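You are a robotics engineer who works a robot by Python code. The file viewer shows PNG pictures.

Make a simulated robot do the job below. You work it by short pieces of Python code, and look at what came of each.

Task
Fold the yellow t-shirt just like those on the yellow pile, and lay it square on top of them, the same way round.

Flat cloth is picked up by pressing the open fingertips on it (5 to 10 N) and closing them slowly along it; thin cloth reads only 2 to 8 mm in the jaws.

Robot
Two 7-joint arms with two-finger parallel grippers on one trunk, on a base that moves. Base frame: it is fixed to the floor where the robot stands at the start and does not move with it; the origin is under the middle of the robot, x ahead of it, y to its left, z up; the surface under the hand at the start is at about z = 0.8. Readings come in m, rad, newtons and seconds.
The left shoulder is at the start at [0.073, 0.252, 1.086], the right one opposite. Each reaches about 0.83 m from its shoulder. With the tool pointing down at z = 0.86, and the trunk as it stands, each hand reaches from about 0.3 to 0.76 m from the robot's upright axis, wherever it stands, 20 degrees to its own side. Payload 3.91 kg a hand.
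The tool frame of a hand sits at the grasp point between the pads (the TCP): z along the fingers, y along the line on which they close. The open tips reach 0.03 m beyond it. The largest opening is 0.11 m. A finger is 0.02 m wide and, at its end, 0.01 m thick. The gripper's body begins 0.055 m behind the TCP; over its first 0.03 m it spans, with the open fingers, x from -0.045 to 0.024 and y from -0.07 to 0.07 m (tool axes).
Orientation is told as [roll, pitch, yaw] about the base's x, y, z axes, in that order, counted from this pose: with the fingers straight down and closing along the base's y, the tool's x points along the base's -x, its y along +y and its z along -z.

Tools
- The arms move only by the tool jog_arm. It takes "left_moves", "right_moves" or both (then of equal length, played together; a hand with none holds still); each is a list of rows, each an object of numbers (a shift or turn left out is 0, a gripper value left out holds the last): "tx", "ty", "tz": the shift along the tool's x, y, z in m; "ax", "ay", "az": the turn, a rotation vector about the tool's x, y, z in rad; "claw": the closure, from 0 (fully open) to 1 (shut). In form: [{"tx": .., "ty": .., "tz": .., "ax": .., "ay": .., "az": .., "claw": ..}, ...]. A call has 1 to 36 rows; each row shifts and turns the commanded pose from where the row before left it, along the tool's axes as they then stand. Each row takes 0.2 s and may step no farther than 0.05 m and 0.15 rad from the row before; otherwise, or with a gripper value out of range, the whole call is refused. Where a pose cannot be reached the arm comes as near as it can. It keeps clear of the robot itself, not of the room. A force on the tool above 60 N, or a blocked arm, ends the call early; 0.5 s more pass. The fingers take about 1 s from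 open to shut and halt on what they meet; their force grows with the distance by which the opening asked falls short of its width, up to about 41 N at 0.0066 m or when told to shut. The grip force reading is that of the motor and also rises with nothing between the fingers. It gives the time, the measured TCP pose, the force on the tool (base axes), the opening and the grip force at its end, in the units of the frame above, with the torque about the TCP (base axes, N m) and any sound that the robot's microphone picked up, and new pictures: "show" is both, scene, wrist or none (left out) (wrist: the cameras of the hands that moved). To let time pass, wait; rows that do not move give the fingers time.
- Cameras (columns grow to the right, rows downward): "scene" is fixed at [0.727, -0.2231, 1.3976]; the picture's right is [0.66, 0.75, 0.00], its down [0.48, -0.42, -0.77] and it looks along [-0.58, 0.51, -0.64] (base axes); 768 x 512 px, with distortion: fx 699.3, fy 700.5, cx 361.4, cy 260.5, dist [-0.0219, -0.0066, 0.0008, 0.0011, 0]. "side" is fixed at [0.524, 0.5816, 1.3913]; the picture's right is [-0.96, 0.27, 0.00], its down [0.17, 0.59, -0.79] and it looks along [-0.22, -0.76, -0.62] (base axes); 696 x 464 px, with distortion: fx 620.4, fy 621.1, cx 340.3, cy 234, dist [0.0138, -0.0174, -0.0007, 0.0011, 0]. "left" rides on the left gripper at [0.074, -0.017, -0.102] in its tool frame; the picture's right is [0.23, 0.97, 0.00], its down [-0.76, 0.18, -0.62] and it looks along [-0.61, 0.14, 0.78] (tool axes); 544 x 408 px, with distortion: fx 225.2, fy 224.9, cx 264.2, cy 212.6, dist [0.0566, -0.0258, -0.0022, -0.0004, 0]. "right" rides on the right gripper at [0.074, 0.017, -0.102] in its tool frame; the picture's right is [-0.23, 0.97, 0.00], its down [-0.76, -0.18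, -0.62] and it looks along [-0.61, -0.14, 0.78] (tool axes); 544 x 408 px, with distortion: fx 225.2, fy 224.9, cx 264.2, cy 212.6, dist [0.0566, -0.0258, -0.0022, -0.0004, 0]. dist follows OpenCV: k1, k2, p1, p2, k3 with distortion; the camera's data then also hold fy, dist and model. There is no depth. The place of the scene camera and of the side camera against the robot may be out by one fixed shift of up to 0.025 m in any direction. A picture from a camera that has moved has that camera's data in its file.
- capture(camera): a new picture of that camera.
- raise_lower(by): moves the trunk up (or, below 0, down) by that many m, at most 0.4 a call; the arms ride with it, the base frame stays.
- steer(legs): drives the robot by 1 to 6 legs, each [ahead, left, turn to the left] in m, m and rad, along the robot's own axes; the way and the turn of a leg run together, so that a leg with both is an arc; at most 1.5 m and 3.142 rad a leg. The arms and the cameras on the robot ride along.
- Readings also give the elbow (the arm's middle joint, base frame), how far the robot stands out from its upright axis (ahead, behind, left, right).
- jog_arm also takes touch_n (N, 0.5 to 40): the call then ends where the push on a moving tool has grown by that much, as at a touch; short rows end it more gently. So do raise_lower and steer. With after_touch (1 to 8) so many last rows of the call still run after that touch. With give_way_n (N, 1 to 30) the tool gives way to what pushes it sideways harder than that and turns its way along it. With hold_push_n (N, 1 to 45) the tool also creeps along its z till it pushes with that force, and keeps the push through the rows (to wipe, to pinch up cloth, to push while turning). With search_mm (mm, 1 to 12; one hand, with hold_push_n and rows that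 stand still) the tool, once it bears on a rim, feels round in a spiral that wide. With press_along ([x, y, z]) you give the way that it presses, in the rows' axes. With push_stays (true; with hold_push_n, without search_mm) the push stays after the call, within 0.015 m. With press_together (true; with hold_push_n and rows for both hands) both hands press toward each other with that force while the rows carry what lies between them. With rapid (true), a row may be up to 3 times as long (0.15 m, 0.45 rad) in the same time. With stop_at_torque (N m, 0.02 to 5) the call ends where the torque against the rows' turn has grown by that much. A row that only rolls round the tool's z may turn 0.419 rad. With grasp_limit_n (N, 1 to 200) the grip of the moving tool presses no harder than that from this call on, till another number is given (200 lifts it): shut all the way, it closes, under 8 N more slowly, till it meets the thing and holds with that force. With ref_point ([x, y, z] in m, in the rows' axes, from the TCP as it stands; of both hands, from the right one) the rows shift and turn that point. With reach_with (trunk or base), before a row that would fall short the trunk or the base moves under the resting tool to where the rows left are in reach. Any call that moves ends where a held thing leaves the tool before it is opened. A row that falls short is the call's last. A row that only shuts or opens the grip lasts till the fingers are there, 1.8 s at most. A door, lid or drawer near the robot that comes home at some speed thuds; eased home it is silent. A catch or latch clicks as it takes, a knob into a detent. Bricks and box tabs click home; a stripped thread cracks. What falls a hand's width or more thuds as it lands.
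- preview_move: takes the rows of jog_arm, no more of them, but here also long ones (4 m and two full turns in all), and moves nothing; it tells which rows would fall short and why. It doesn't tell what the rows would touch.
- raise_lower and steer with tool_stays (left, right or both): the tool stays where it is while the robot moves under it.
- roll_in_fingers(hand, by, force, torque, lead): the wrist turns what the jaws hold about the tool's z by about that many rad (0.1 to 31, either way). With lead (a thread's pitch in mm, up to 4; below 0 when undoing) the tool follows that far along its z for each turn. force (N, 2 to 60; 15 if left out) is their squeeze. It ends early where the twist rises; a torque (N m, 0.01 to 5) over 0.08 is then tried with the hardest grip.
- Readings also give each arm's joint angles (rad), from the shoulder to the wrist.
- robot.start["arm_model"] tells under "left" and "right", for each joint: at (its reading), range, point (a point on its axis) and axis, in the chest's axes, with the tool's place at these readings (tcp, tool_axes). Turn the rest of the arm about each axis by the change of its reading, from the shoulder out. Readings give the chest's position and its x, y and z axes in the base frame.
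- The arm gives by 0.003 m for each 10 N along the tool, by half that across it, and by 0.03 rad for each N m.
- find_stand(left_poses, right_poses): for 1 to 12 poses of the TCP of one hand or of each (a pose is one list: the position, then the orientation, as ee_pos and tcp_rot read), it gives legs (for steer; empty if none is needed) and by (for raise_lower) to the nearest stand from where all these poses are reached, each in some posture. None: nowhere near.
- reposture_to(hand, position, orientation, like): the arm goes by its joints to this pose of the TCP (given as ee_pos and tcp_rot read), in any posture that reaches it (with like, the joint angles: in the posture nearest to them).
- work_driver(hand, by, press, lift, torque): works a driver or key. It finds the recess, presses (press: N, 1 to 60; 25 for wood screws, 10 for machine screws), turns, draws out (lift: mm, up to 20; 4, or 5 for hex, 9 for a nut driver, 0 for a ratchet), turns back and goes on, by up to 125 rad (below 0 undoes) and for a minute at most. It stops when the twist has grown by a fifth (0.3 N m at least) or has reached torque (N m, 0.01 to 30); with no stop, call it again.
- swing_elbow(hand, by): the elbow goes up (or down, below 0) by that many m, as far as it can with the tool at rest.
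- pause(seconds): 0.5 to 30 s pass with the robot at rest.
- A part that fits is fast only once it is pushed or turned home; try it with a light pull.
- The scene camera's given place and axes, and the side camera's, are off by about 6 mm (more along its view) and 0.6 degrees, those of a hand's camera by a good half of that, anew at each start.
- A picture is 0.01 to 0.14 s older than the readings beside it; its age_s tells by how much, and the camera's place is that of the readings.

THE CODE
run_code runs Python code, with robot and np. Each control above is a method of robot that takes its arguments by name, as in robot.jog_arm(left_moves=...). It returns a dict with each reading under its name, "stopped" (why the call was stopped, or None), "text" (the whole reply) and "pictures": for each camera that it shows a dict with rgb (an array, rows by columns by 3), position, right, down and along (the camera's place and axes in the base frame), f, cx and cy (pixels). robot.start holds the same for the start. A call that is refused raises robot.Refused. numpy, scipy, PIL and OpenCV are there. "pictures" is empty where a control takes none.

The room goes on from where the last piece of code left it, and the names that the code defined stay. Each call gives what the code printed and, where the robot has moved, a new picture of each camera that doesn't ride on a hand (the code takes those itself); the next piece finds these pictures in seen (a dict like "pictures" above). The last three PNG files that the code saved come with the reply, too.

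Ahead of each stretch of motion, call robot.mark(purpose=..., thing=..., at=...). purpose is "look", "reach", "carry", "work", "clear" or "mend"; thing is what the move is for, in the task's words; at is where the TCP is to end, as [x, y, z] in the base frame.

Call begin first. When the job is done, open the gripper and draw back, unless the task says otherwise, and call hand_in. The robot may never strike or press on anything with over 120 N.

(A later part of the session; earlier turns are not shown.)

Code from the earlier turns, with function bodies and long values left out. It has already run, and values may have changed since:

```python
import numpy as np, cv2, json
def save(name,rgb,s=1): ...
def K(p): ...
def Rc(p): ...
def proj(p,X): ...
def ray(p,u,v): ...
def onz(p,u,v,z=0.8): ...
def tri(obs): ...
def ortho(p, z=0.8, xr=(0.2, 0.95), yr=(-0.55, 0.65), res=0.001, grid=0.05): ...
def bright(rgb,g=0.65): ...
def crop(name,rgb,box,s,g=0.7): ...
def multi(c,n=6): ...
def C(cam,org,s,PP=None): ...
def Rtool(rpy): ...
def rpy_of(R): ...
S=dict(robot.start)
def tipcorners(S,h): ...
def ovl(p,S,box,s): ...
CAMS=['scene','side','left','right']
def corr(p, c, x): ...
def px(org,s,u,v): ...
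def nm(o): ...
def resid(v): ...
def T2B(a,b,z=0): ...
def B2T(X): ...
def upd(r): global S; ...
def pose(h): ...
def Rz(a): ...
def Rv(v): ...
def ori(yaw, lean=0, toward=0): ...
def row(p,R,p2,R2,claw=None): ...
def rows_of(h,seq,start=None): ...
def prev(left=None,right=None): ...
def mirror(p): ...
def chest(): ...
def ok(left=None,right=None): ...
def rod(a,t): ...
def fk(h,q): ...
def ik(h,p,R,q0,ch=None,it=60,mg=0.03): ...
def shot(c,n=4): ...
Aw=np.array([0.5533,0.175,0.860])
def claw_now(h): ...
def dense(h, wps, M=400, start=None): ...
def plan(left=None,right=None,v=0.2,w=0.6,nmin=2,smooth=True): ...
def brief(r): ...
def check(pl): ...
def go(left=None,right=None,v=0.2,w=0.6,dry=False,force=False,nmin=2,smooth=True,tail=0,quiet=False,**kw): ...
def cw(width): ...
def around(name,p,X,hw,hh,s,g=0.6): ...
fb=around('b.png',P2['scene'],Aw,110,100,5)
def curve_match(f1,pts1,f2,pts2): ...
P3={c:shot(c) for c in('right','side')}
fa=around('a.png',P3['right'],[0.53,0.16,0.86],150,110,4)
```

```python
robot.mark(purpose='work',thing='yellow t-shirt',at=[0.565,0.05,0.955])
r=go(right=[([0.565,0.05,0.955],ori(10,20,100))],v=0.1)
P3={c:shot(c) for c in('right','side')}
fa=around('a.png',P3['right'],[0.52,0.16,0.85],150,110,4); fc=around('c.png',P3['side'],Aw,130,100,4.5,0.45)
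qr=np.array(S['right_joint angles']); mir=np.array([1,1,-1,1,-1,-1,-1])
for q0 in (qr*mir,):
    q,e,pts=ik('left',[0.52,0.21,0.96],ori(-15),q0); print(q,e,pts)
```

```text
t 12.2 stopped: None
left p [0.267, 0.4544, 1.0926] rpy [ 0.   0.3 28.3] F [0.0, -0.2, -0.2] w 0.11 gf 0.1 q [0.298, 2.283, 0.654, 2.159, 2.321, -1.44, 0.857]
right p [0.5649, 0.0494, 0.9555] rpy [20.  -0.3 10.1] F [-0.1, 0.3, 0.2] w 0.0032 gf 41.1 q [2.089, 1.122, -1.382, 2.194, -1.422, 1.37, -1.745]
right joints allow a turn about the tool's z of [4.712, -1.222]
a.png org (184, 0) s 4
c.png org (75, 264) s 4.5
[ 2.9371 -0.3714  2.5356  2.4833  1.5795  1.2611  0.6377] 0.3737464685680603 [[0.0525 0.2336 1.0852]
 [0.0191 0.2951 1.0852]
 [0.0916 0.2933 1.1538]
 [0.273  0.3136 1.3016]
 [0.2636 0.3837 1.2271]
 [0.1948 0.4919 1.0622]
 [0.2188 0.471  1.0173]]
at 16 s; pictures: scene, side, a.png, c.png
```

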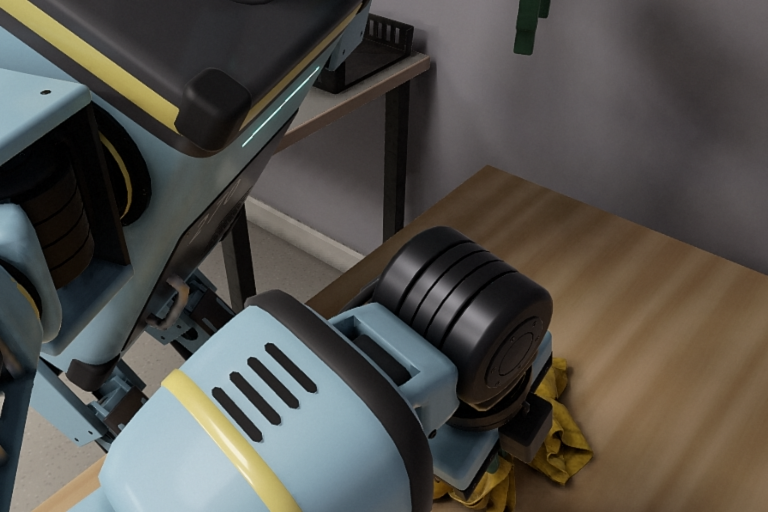

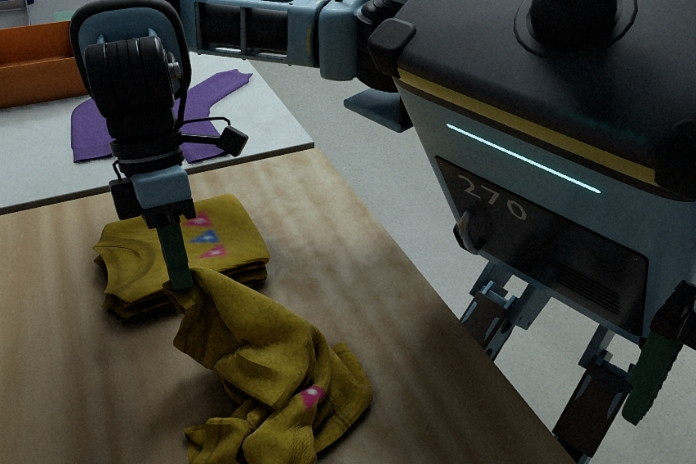

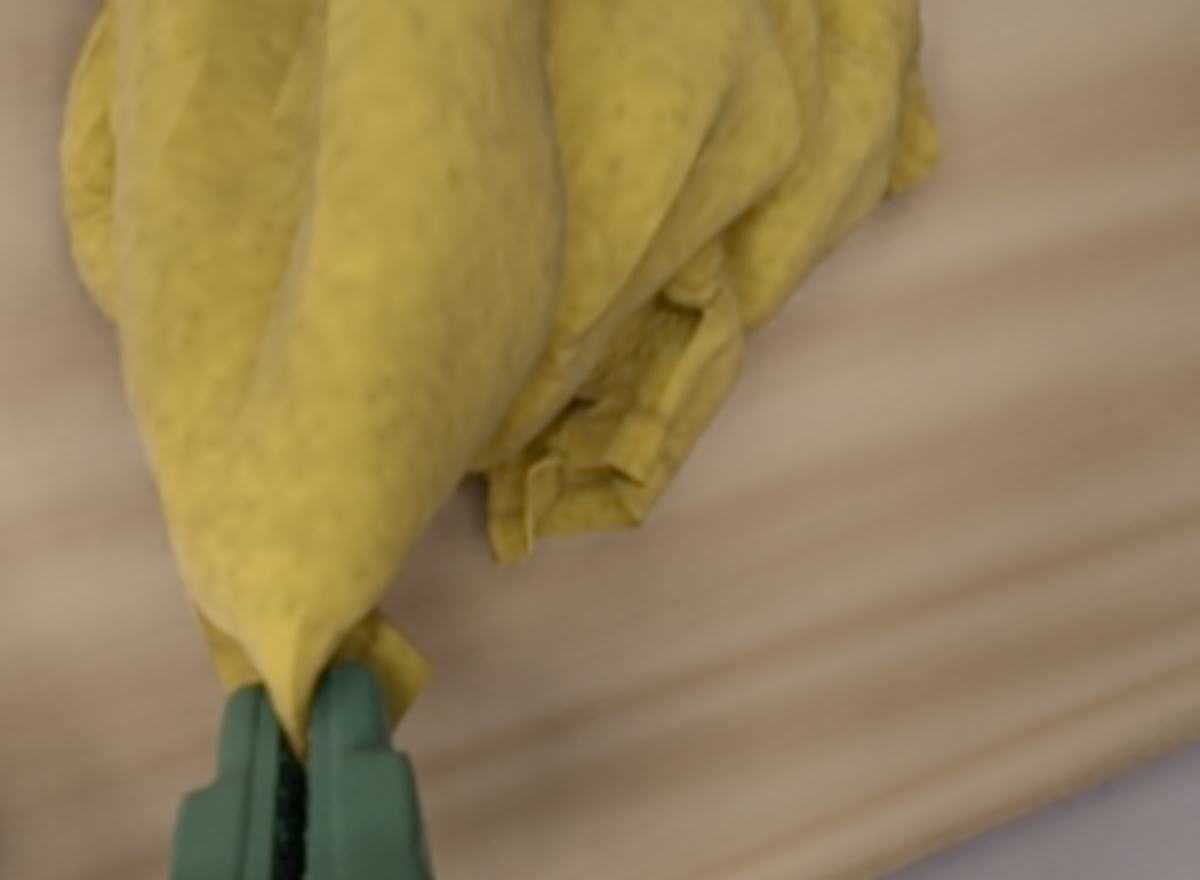

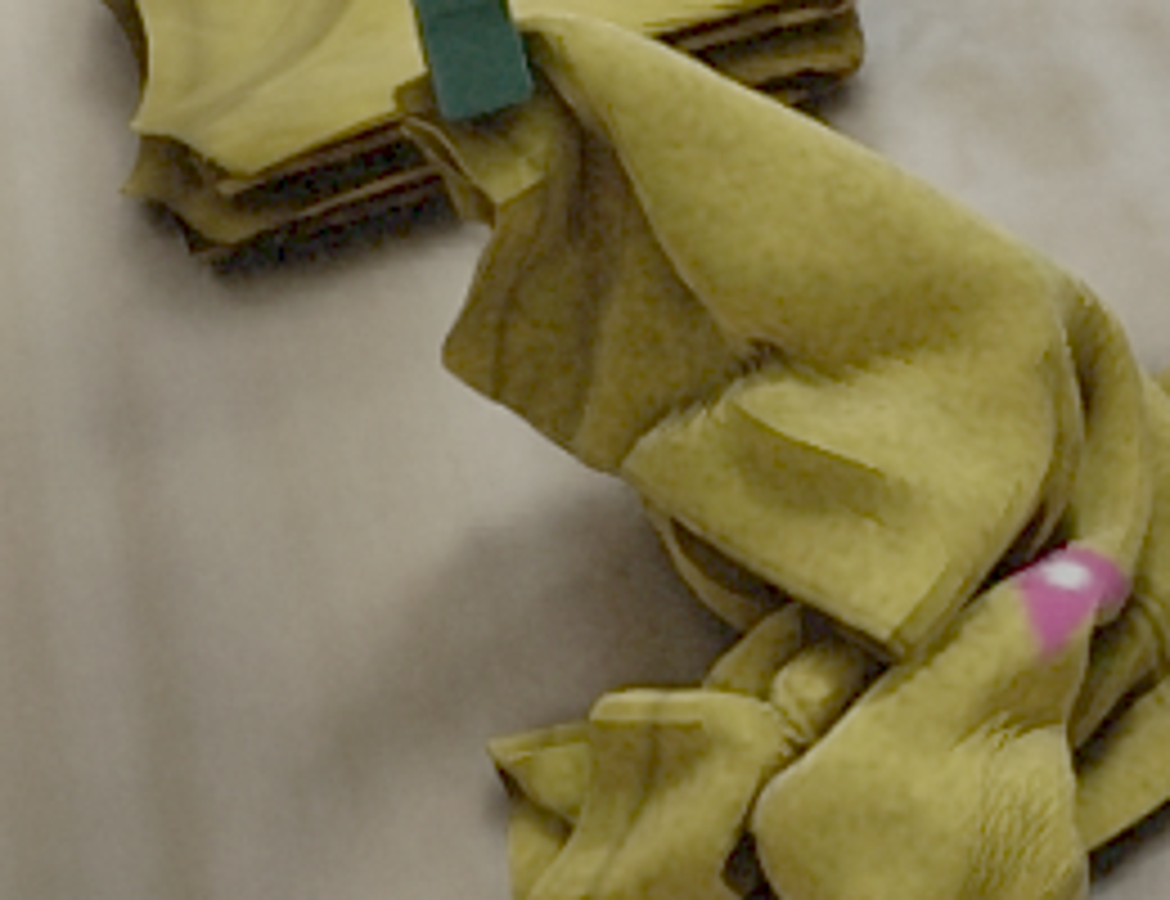

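```python
import itertools
cp,cR=chest()
pr,Rr,_,_=fk('right',qr); M=np.diag([1,-1,1.])
for sg in itertools.product((1,-1),repeat=5):
    m=np.r_[1,1,sg]; pl_,Rl,_,_=fk('left',qr*m)
    if np.linalg.norm(pl_-M@pr)<0.02: print(m,np.linalg.norm(Rl-M@Rr@M))
P3={c:shot(c) for c in CAMS}
save('a.png',bright(P3['right']['rgb'],0.7),2); save('b.png',bright(P3['left']['rgb'],0.7),2)
crop('c.png',P3['side']['rgb'],(150,250,400,464),5,0.45)
```

```text
[1 1 1 1 1 1 1] 0.00044794675054426076
[ 1  1  1  1  1  1 -1] 2.7856650986925096
at 16 s; pictures: a.png, b.png, c.png
```

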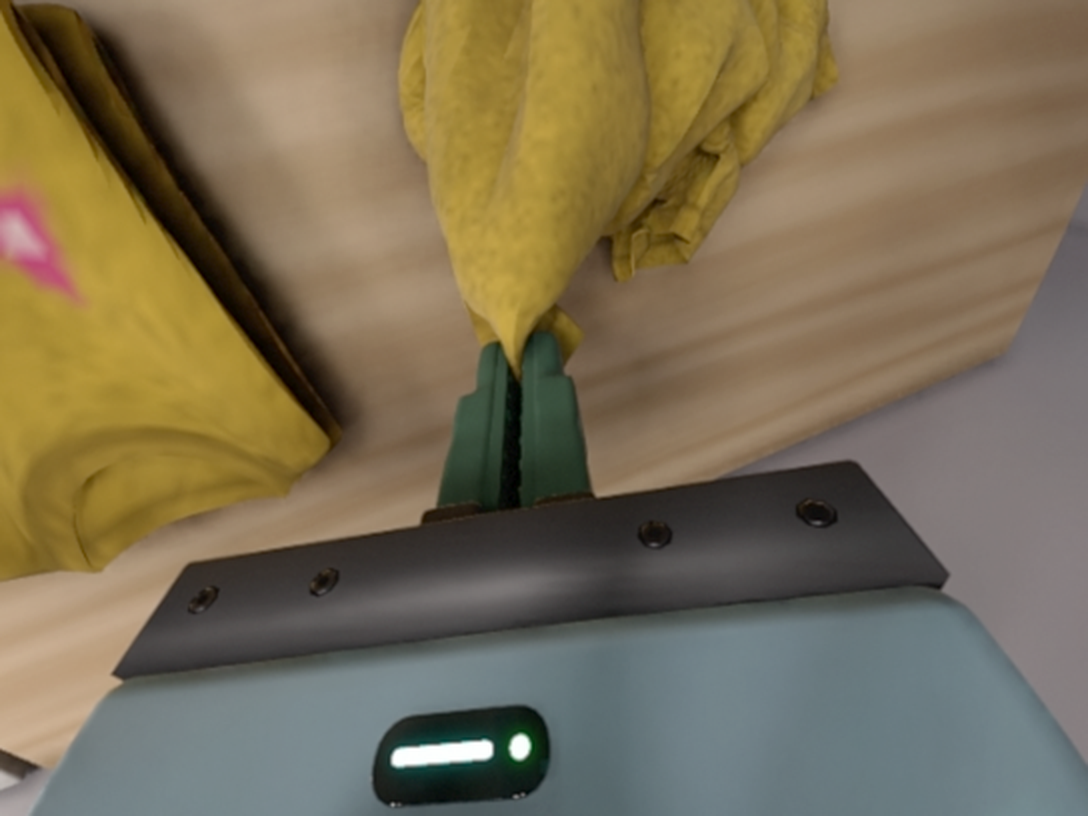

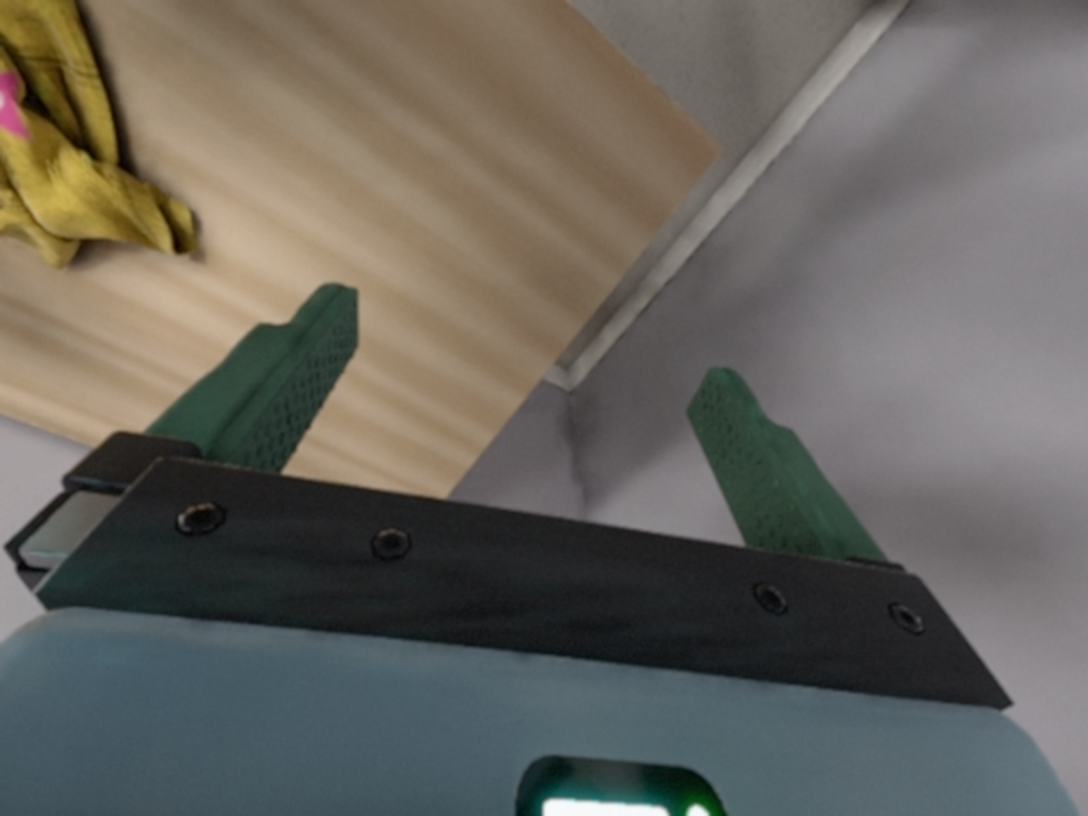

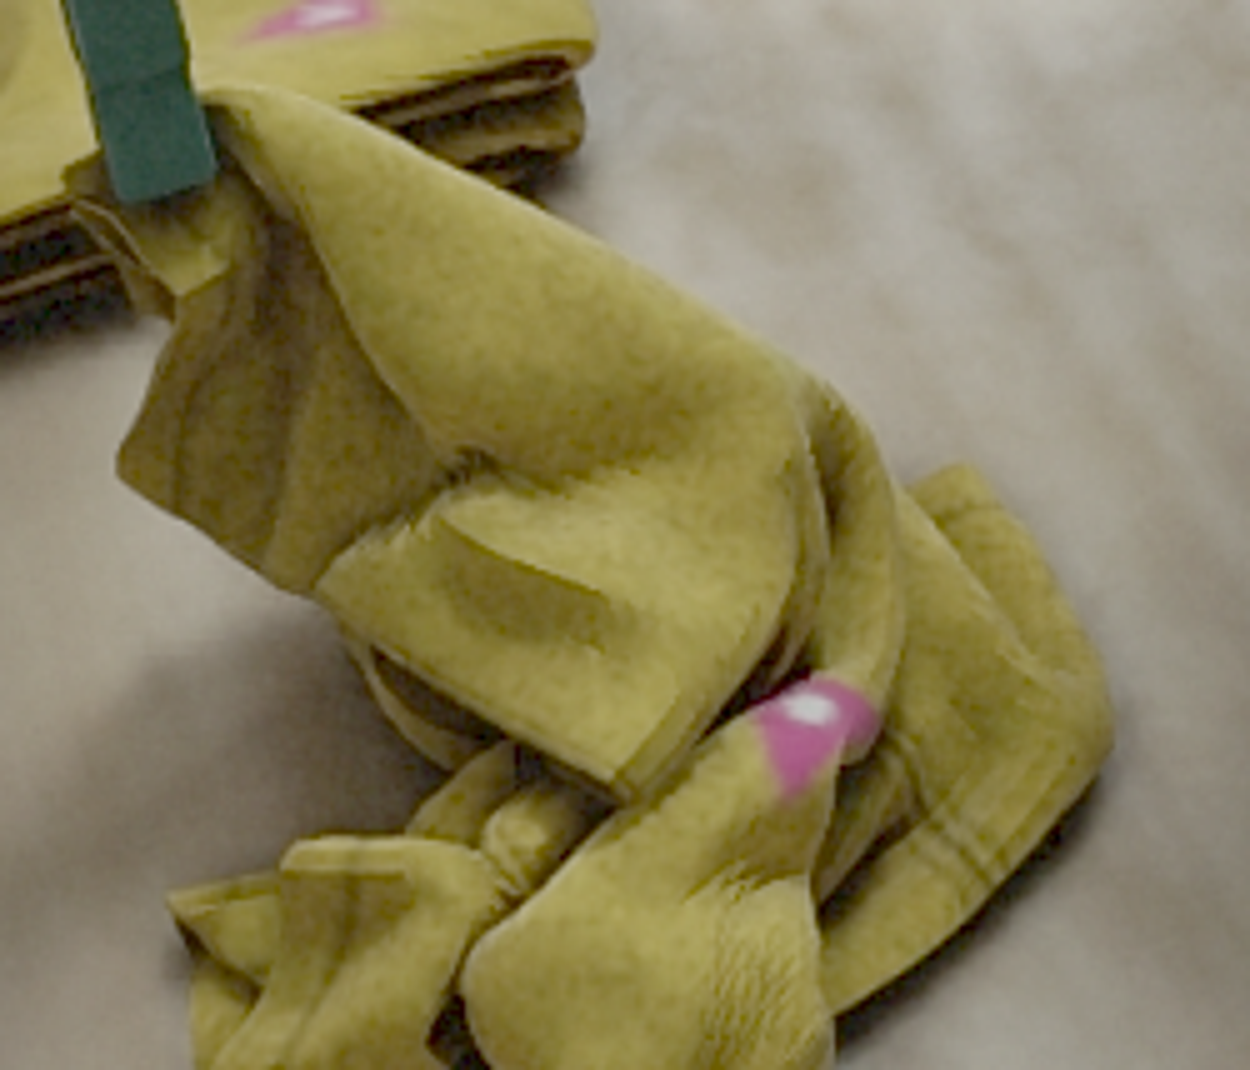

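```python
def HD(): return np.degrees(S['robot x, y, heading'][2])
WX,WY,WH=S['robot x, y, heading']   # work frame = robot's stand now
def W(x,y,z): return np.array([WX+x*np.cos(WH)-y*np.sin(WH),WY+x*np.sin(WH)+y*np.cos(WH),z])
def toW(X):
    d=np.array(X,float)-[WX,WY,0]; return np.array([d[0]*np.cos(WH)+d[1]*np.sin(WH),-d[0]*np.sin(WH)+d[1]*np.cos(WH),d[2]])
def oW(yaw=0,lean=0,toward=0): return ori(yaw+np.degrees(WH),lean,toward+np.degrees(WH))
print(toW(S['right_ee_pos']))
robot.mark(purpose='work',thing='yellow t-shirt',at=list(W(0.5,-0.05,1.37)))
r=go(right=[(W(0.46,-0.12,1.15),oW(0,35,40)),(W(0.50,-0.05,1.37),oW(0,65,20))],v=0.2,tail=3)
P4={c:shot(c) for c in CAMS}
save('a.png',bright(P4['side']['rgb'],0.5),2); save('b.png',bright(P4['right']['rgb'],0.7),1.5); save('c.png',bright(P4['left']['rgb'],0.7),1.5)
```

```text
[ 0.4334 -0.2237  0.9555]
rows 14 right hand would fall short: row 13, 14 (row 13: the arm would meet the robot's body; short by 0.015 m and 0.035 rad; the last pose is in reach with the trunk moved by -0.1 m; with reach_with the robot looks for a place from which the rows are in reach)
Traceback (most recent call last):
  File "code23", line 10, in <module>
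    r=go(right=[(W(0.46,-0.12,1.15),oW(0,35,40)),(W(0.50,-0.05,1.37),oW(0,65,20))],v=0.2,tail=3)
  File "code15", line 48, in go
    if not dry: raise RuntimeError('not moved')
                ^^^^^^^^^^^^^^^^^^^^^^^^^^^^^^^
RuntimeError: not moved
at 16 s; pictures: scene, side
```

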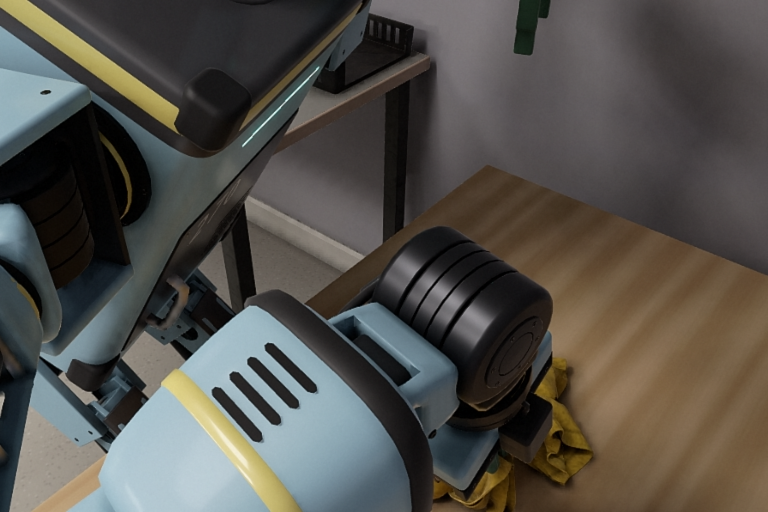

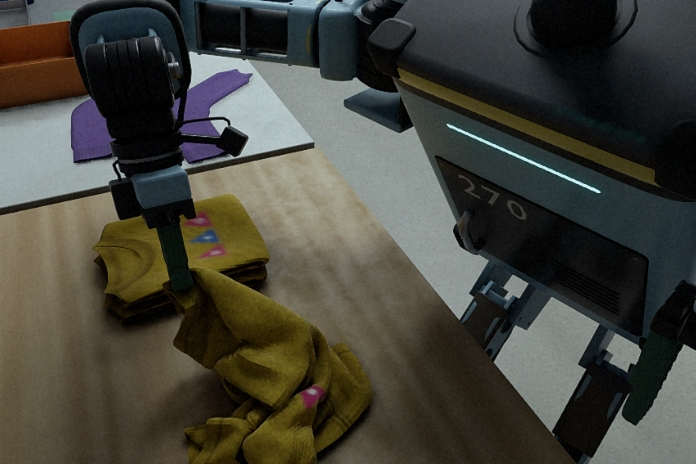

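```python
for tgt in [(W(0.50,-0.07,1.35),oW(25,65,50)),(W(0.53,-0.07,1.35),oW(20,65,40)),(W(0.55,-0.08,1.33),oW(10,60,30))]:
    wp=[(W(0.46,-0.14,1.15),oW(0,38,50)),tgt]
    bad,_=check(plan(right=wp)); print(bad)
    if not bad: break
robot.mark(purpose='work',thing='yellow t-shirt',at=list(tgt[0]))
r=go(right=wp,v=0.2,tail=3)
P4={c:shot(c) for c in CAMS}
save('a.png',bright(P4['side']['rgb'],0.5),2); save('b.png',bright(P4['right']['rgb'],0.7),1.5); save('c.png',bright(P4['left']['rgb'],0.7),1.5)
```

```text
[]
t 19.1 stopped: None
left p [0.2671, 0.4545, 1.0925] rpy [ 0.1  0.3 28.3] F [0.3, -0.2, 0.0] w 0.11 gf 0.0 q [0.295, 2.283, 0.653, 2.161, 2.318, -1.436, 0.857]
right p [0.5518, 0.2164, 1.3506] rpy [ 42.3 -55.1  30.5] F [-0.2, 0.0, -0.7] w 0.0032 gf 40.7 q [2.541, 0.606, -1.016, 1.677, -1.496, 1.232, -2.286]
right joints allow a turn about the tool's z of [5.411, -0.698]
at 26 s; pictures: scene, side, a.png, b.png, c.png
```

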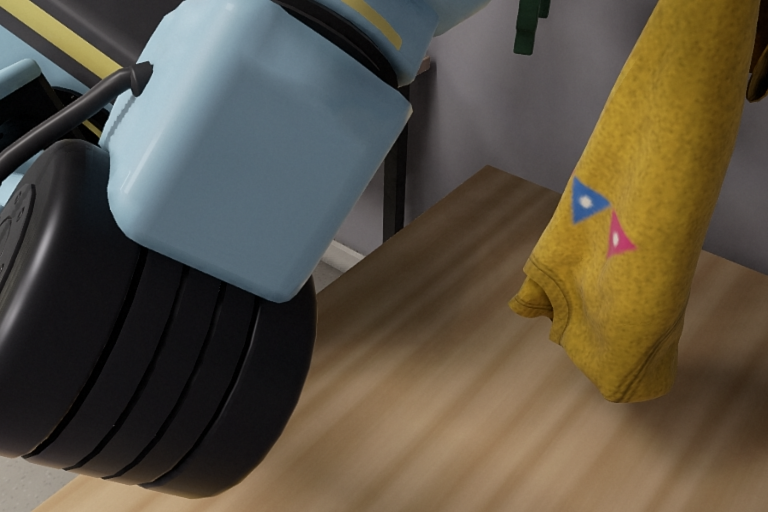

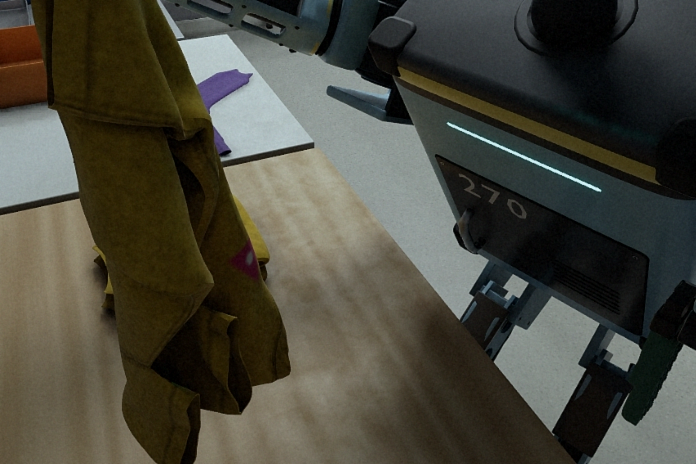

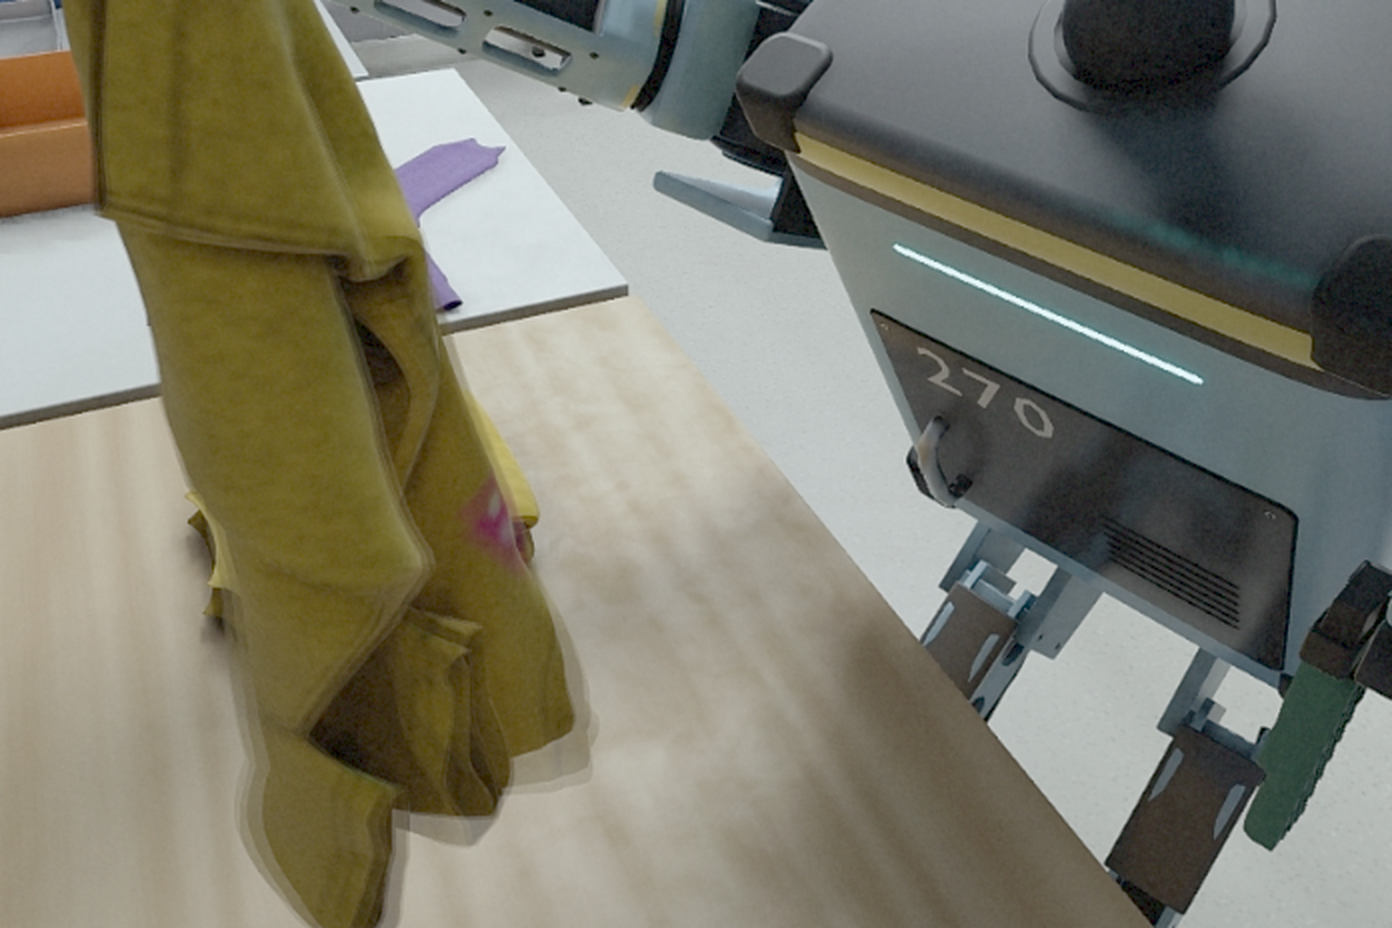

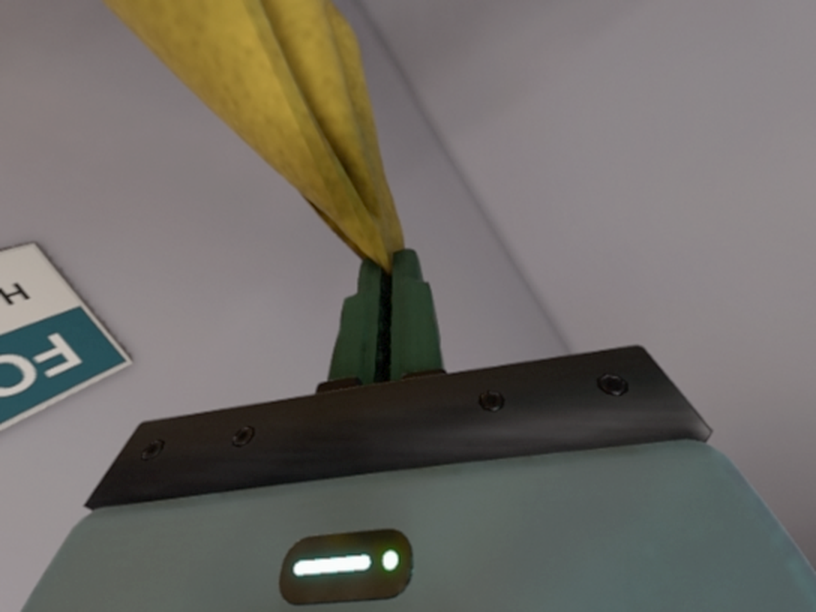

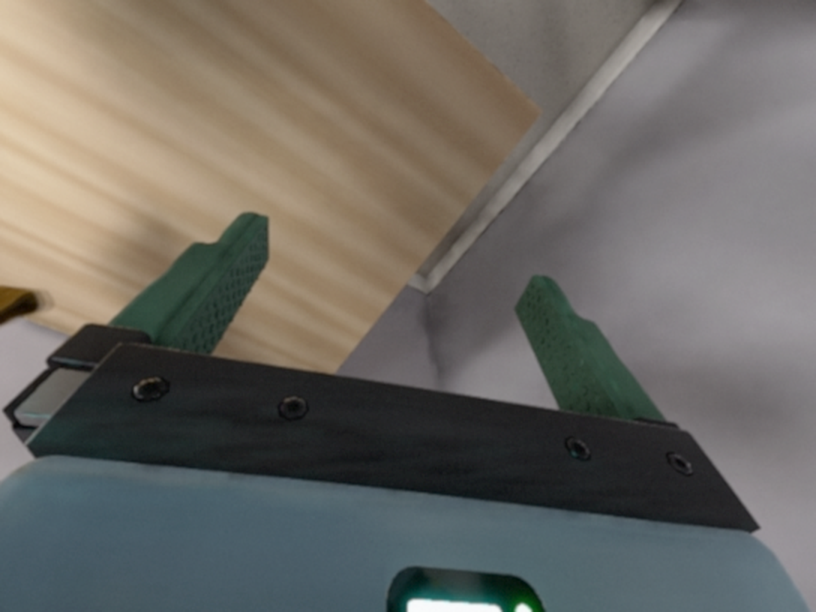

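```python
P4={c:shot(c,3) for c in ('scene','side')}
crop('a.png',P4['side']['rgb'],(20,0,300,300),4,0.45); crop('b.png',P4['scene']['rgb'],(640,0,768,160),6,0.5)
fs=C('side',(20,0),4,P4); fe=C('scene',(640,0),6,P4)
for z in(1.0,1.05,1.1,1.15):
    X=onz(P4['side'],51,105,z); print(X,proj(P4['scene'],X))
```

```text
[ 0.6966 -0.2564  1.    ] [[ 243.7623 1051.2531]]
[ 0.6749 -0.1455  1.05  ] [[421.6937 732.3185]]
[ 0.6532 -0.0345  1.1   ] [[562.8397 469.5376]]
[0.6316 0.0765 1.15  ] [[673.9385 259.2015]]
at 26 s; pictures: a.png, b.png
```

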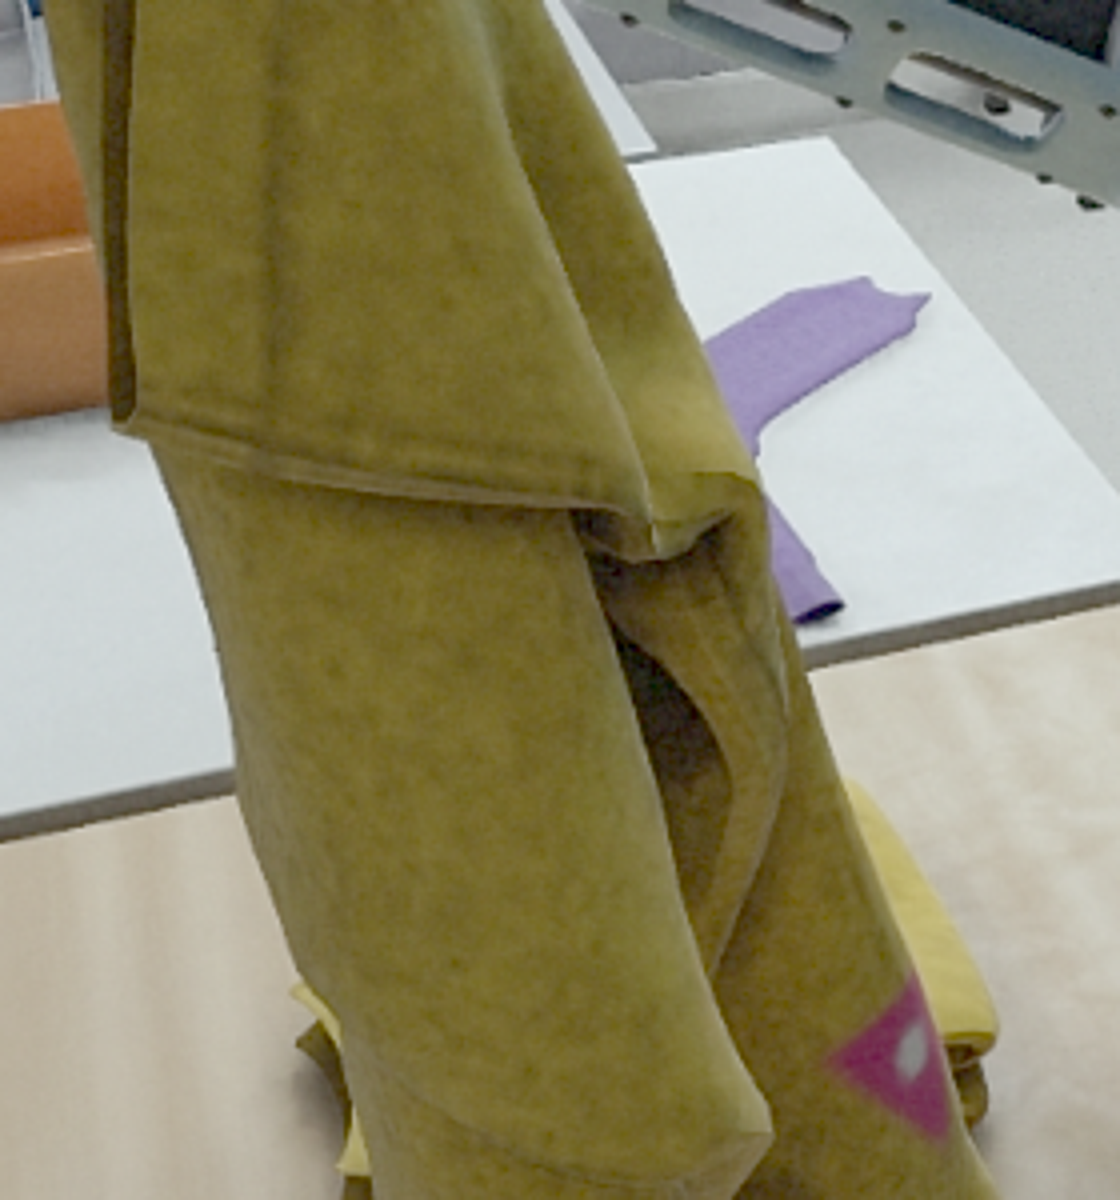

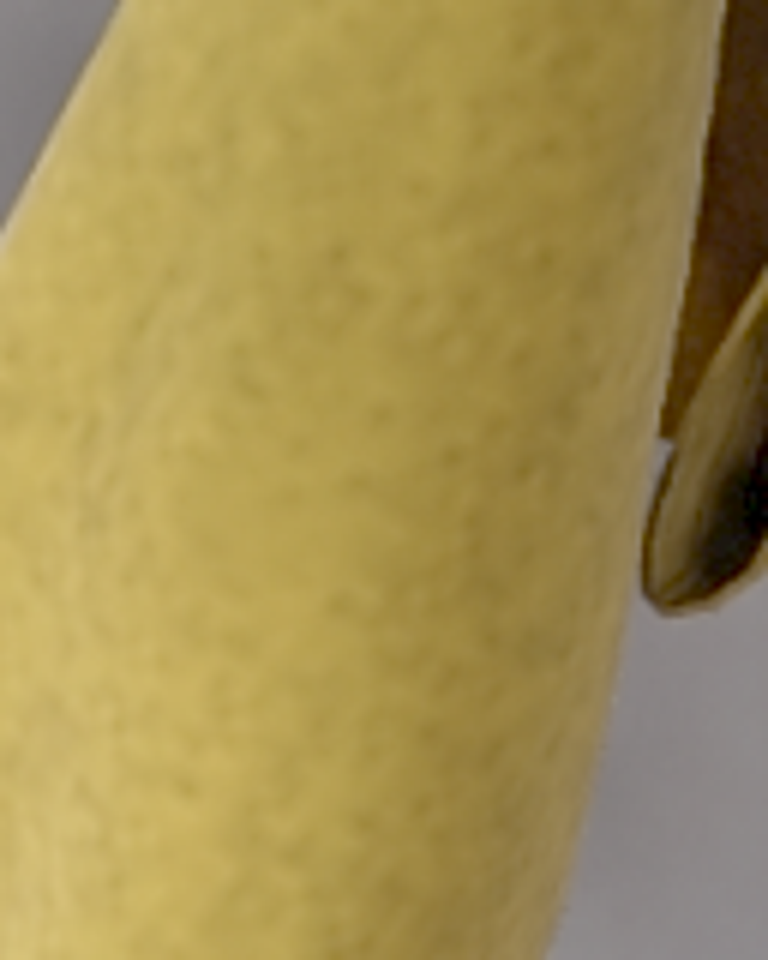

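```python
for z in(1.18,1.2,1.22,1.24,1.26):
    X=onz(P4['side'],51,105,z); print(X,proj(P4['scene'],X))
for z in(1.14,1.16,1.18,1.2,1.22):
    X=onz(P4['scene'],751,101,z); print('sc',X,proj(P4['side'],X))
p,R=pose('right'); tip=p+0.02*R[:,2]; print('tip',tip,proj(P4['side'],tip),proj(P4['scene'],tip))
for z in np.arange(1.3,0.79,-0.1): print(z,proj(P4['side'],[tip[0],tip[1],z]),proj(P4['scene'],[tip[0],tip[1],z]))
crop('a.png',P4['side']['rgb'],(60,150,320,464),4,0.4); crop('b.png',P4['scene']['rgb'],(490,120,768,420),4,0.6)
```

```text
[0.6186 0.143  1.18  ] [[729.2359 153.3607]]
[0.6099 0.1874 1.2   ] [[762.1372  89.937 ]]
[0.6012 0.2318 1.22  ] [[792.2162  31.5967]]
[0.5925 0.2762 1.24  ] [[819.7301 -22.1248]]
[0.5839 0.3206 1.26  ] [[844.9058 -71.6377]]
sc [0.5717 0.3023 1.14  ] [[135.9616 286.9454]]
sc [0.585  0.2579 1.16  ] [[104.5109 215.7137]]
sc [0.5984 0.2134 1.18  ] [[ 76.0768 151.3495]]
sc [0.6118 0.169  1.2   ] [[50.2683 92.8951]]
sc [0.6252 0.1246 1.22  ] [[26.7784 39.5953]]
tip [0.5554 0.2342 1.3421] [[  85.8778 -156.1078]] [[ 790.3481 -218.9029]]
1.3 [[106.1653 -54.2963]] [[ 763.7896 -131.0557]]
1.2 [[143.3258 129.869 ]] [[710.7379  40.2252]]
1.0999999999999999 [[169.7383 260.6454]] [[669.2802 171.474 ]]
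0.9999999999999998 [[189.4259 358.4409]] [[636.3788 274.4698]]
0.8999999999999997 [[204.6971 434.4358]] [[609.7603 357.1539]]
0.7999999999999996 [[216.9116 495.2045]] [[587.8331 424.8541]]
at 26 s; pictures: a.png, b.png
```

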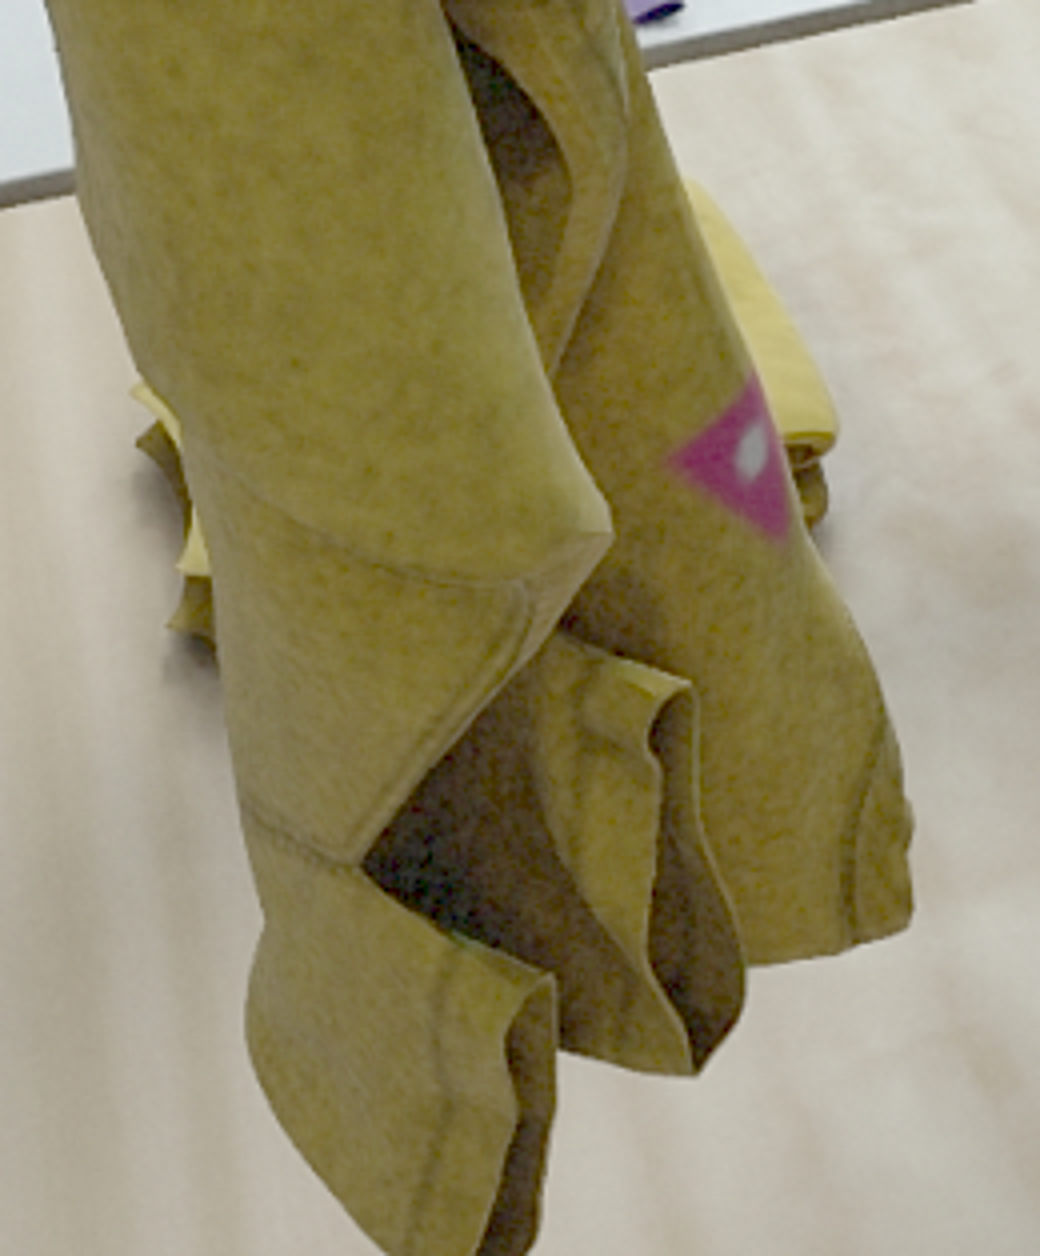

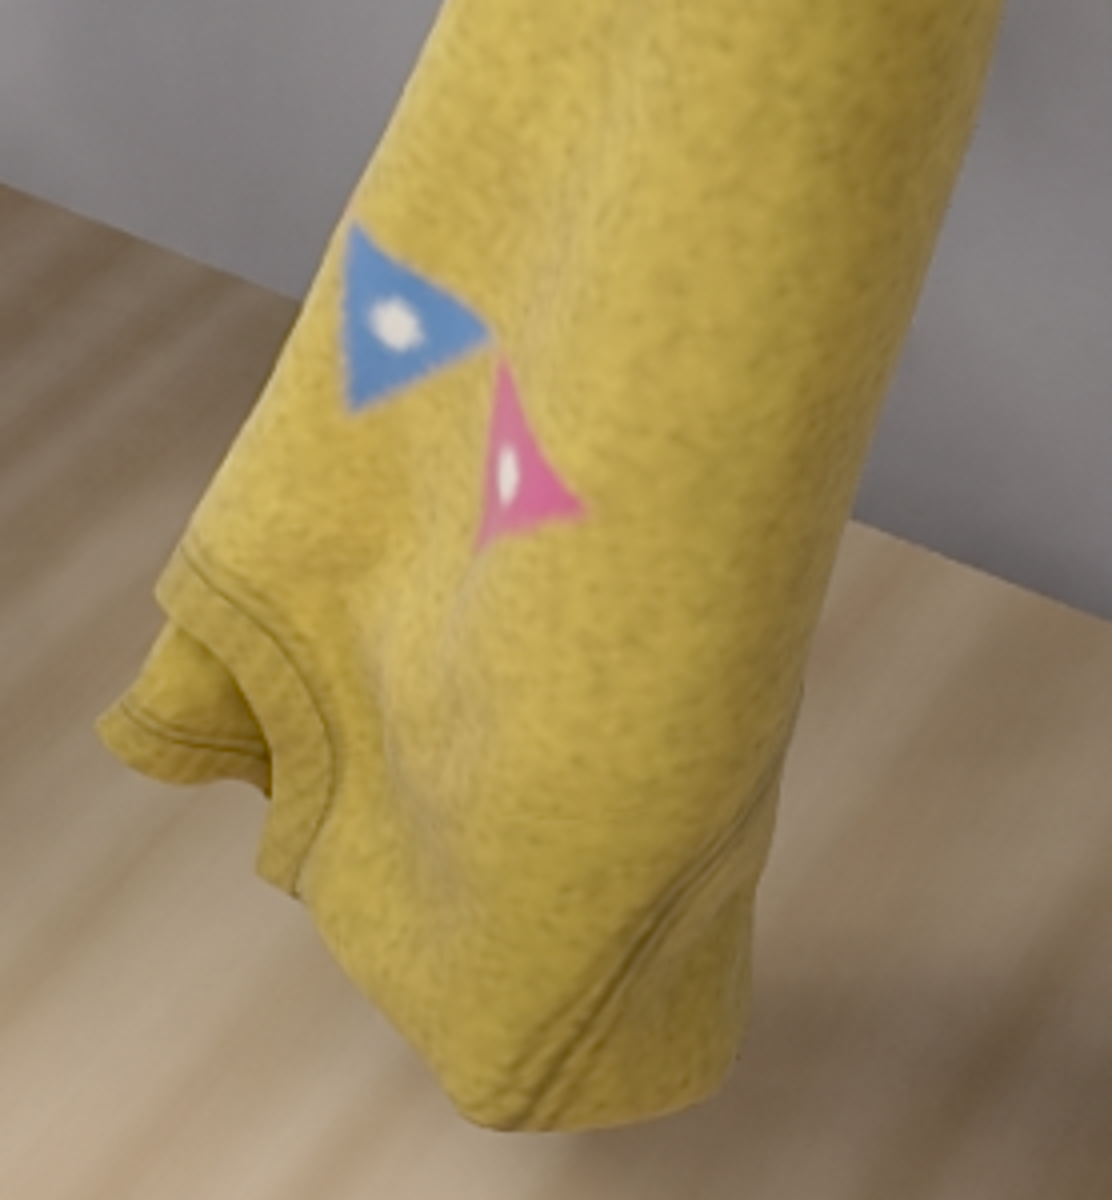

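```python
wp=[(W(0.45,0.04,1.25),oW(20,60,60)),(W(0.42,0.08,1.12),oW(10,45,65)),(W(0.53,0.02,1.03),oW(-5,35,60)),(W(0.58,-0.06,0.96),oW(-15,30,60))]
robot.mark(purpose='work',thing='yellow t-shirt',at=list(wp[-1][0]))
r=go(right=wp,v=0.16,tail=2)
P5={c:shot(c,3) for c in CAMS}
save('a.png',bright(P5['side']['rgb'],0.5),2); save('b.png',bright(P5['right']['rgb'],0.7),1.5); save('c.png',bright(P5['left']['rgb'],0.7),1.5)
```

```text
t 30.5 stopped: None
left p [0.2669, 0.4546, 1.0925] rpy [ 0.   0.3 28.3] F [0.1, -0.3, 0.0] w 0.11 gf 0.0 q [0.29, 2.283, 0.651, 2.164, 2.314, -1.431, 0.859]
right p [0.616, 0.2638, 0.9599] rpy [29.3 -7.8 11.3] F [0.0, 0.3, 0.3] w 0.0031 gf 41.3 q [2.107, 0.559, -1.47, 1.665, -1.6, 1.147, -1.761]
right joints allow a turn about the tool's z of [4.712, -1.222]
at 31 s; pictures: scene, side, a.png, b.png, c.png
```

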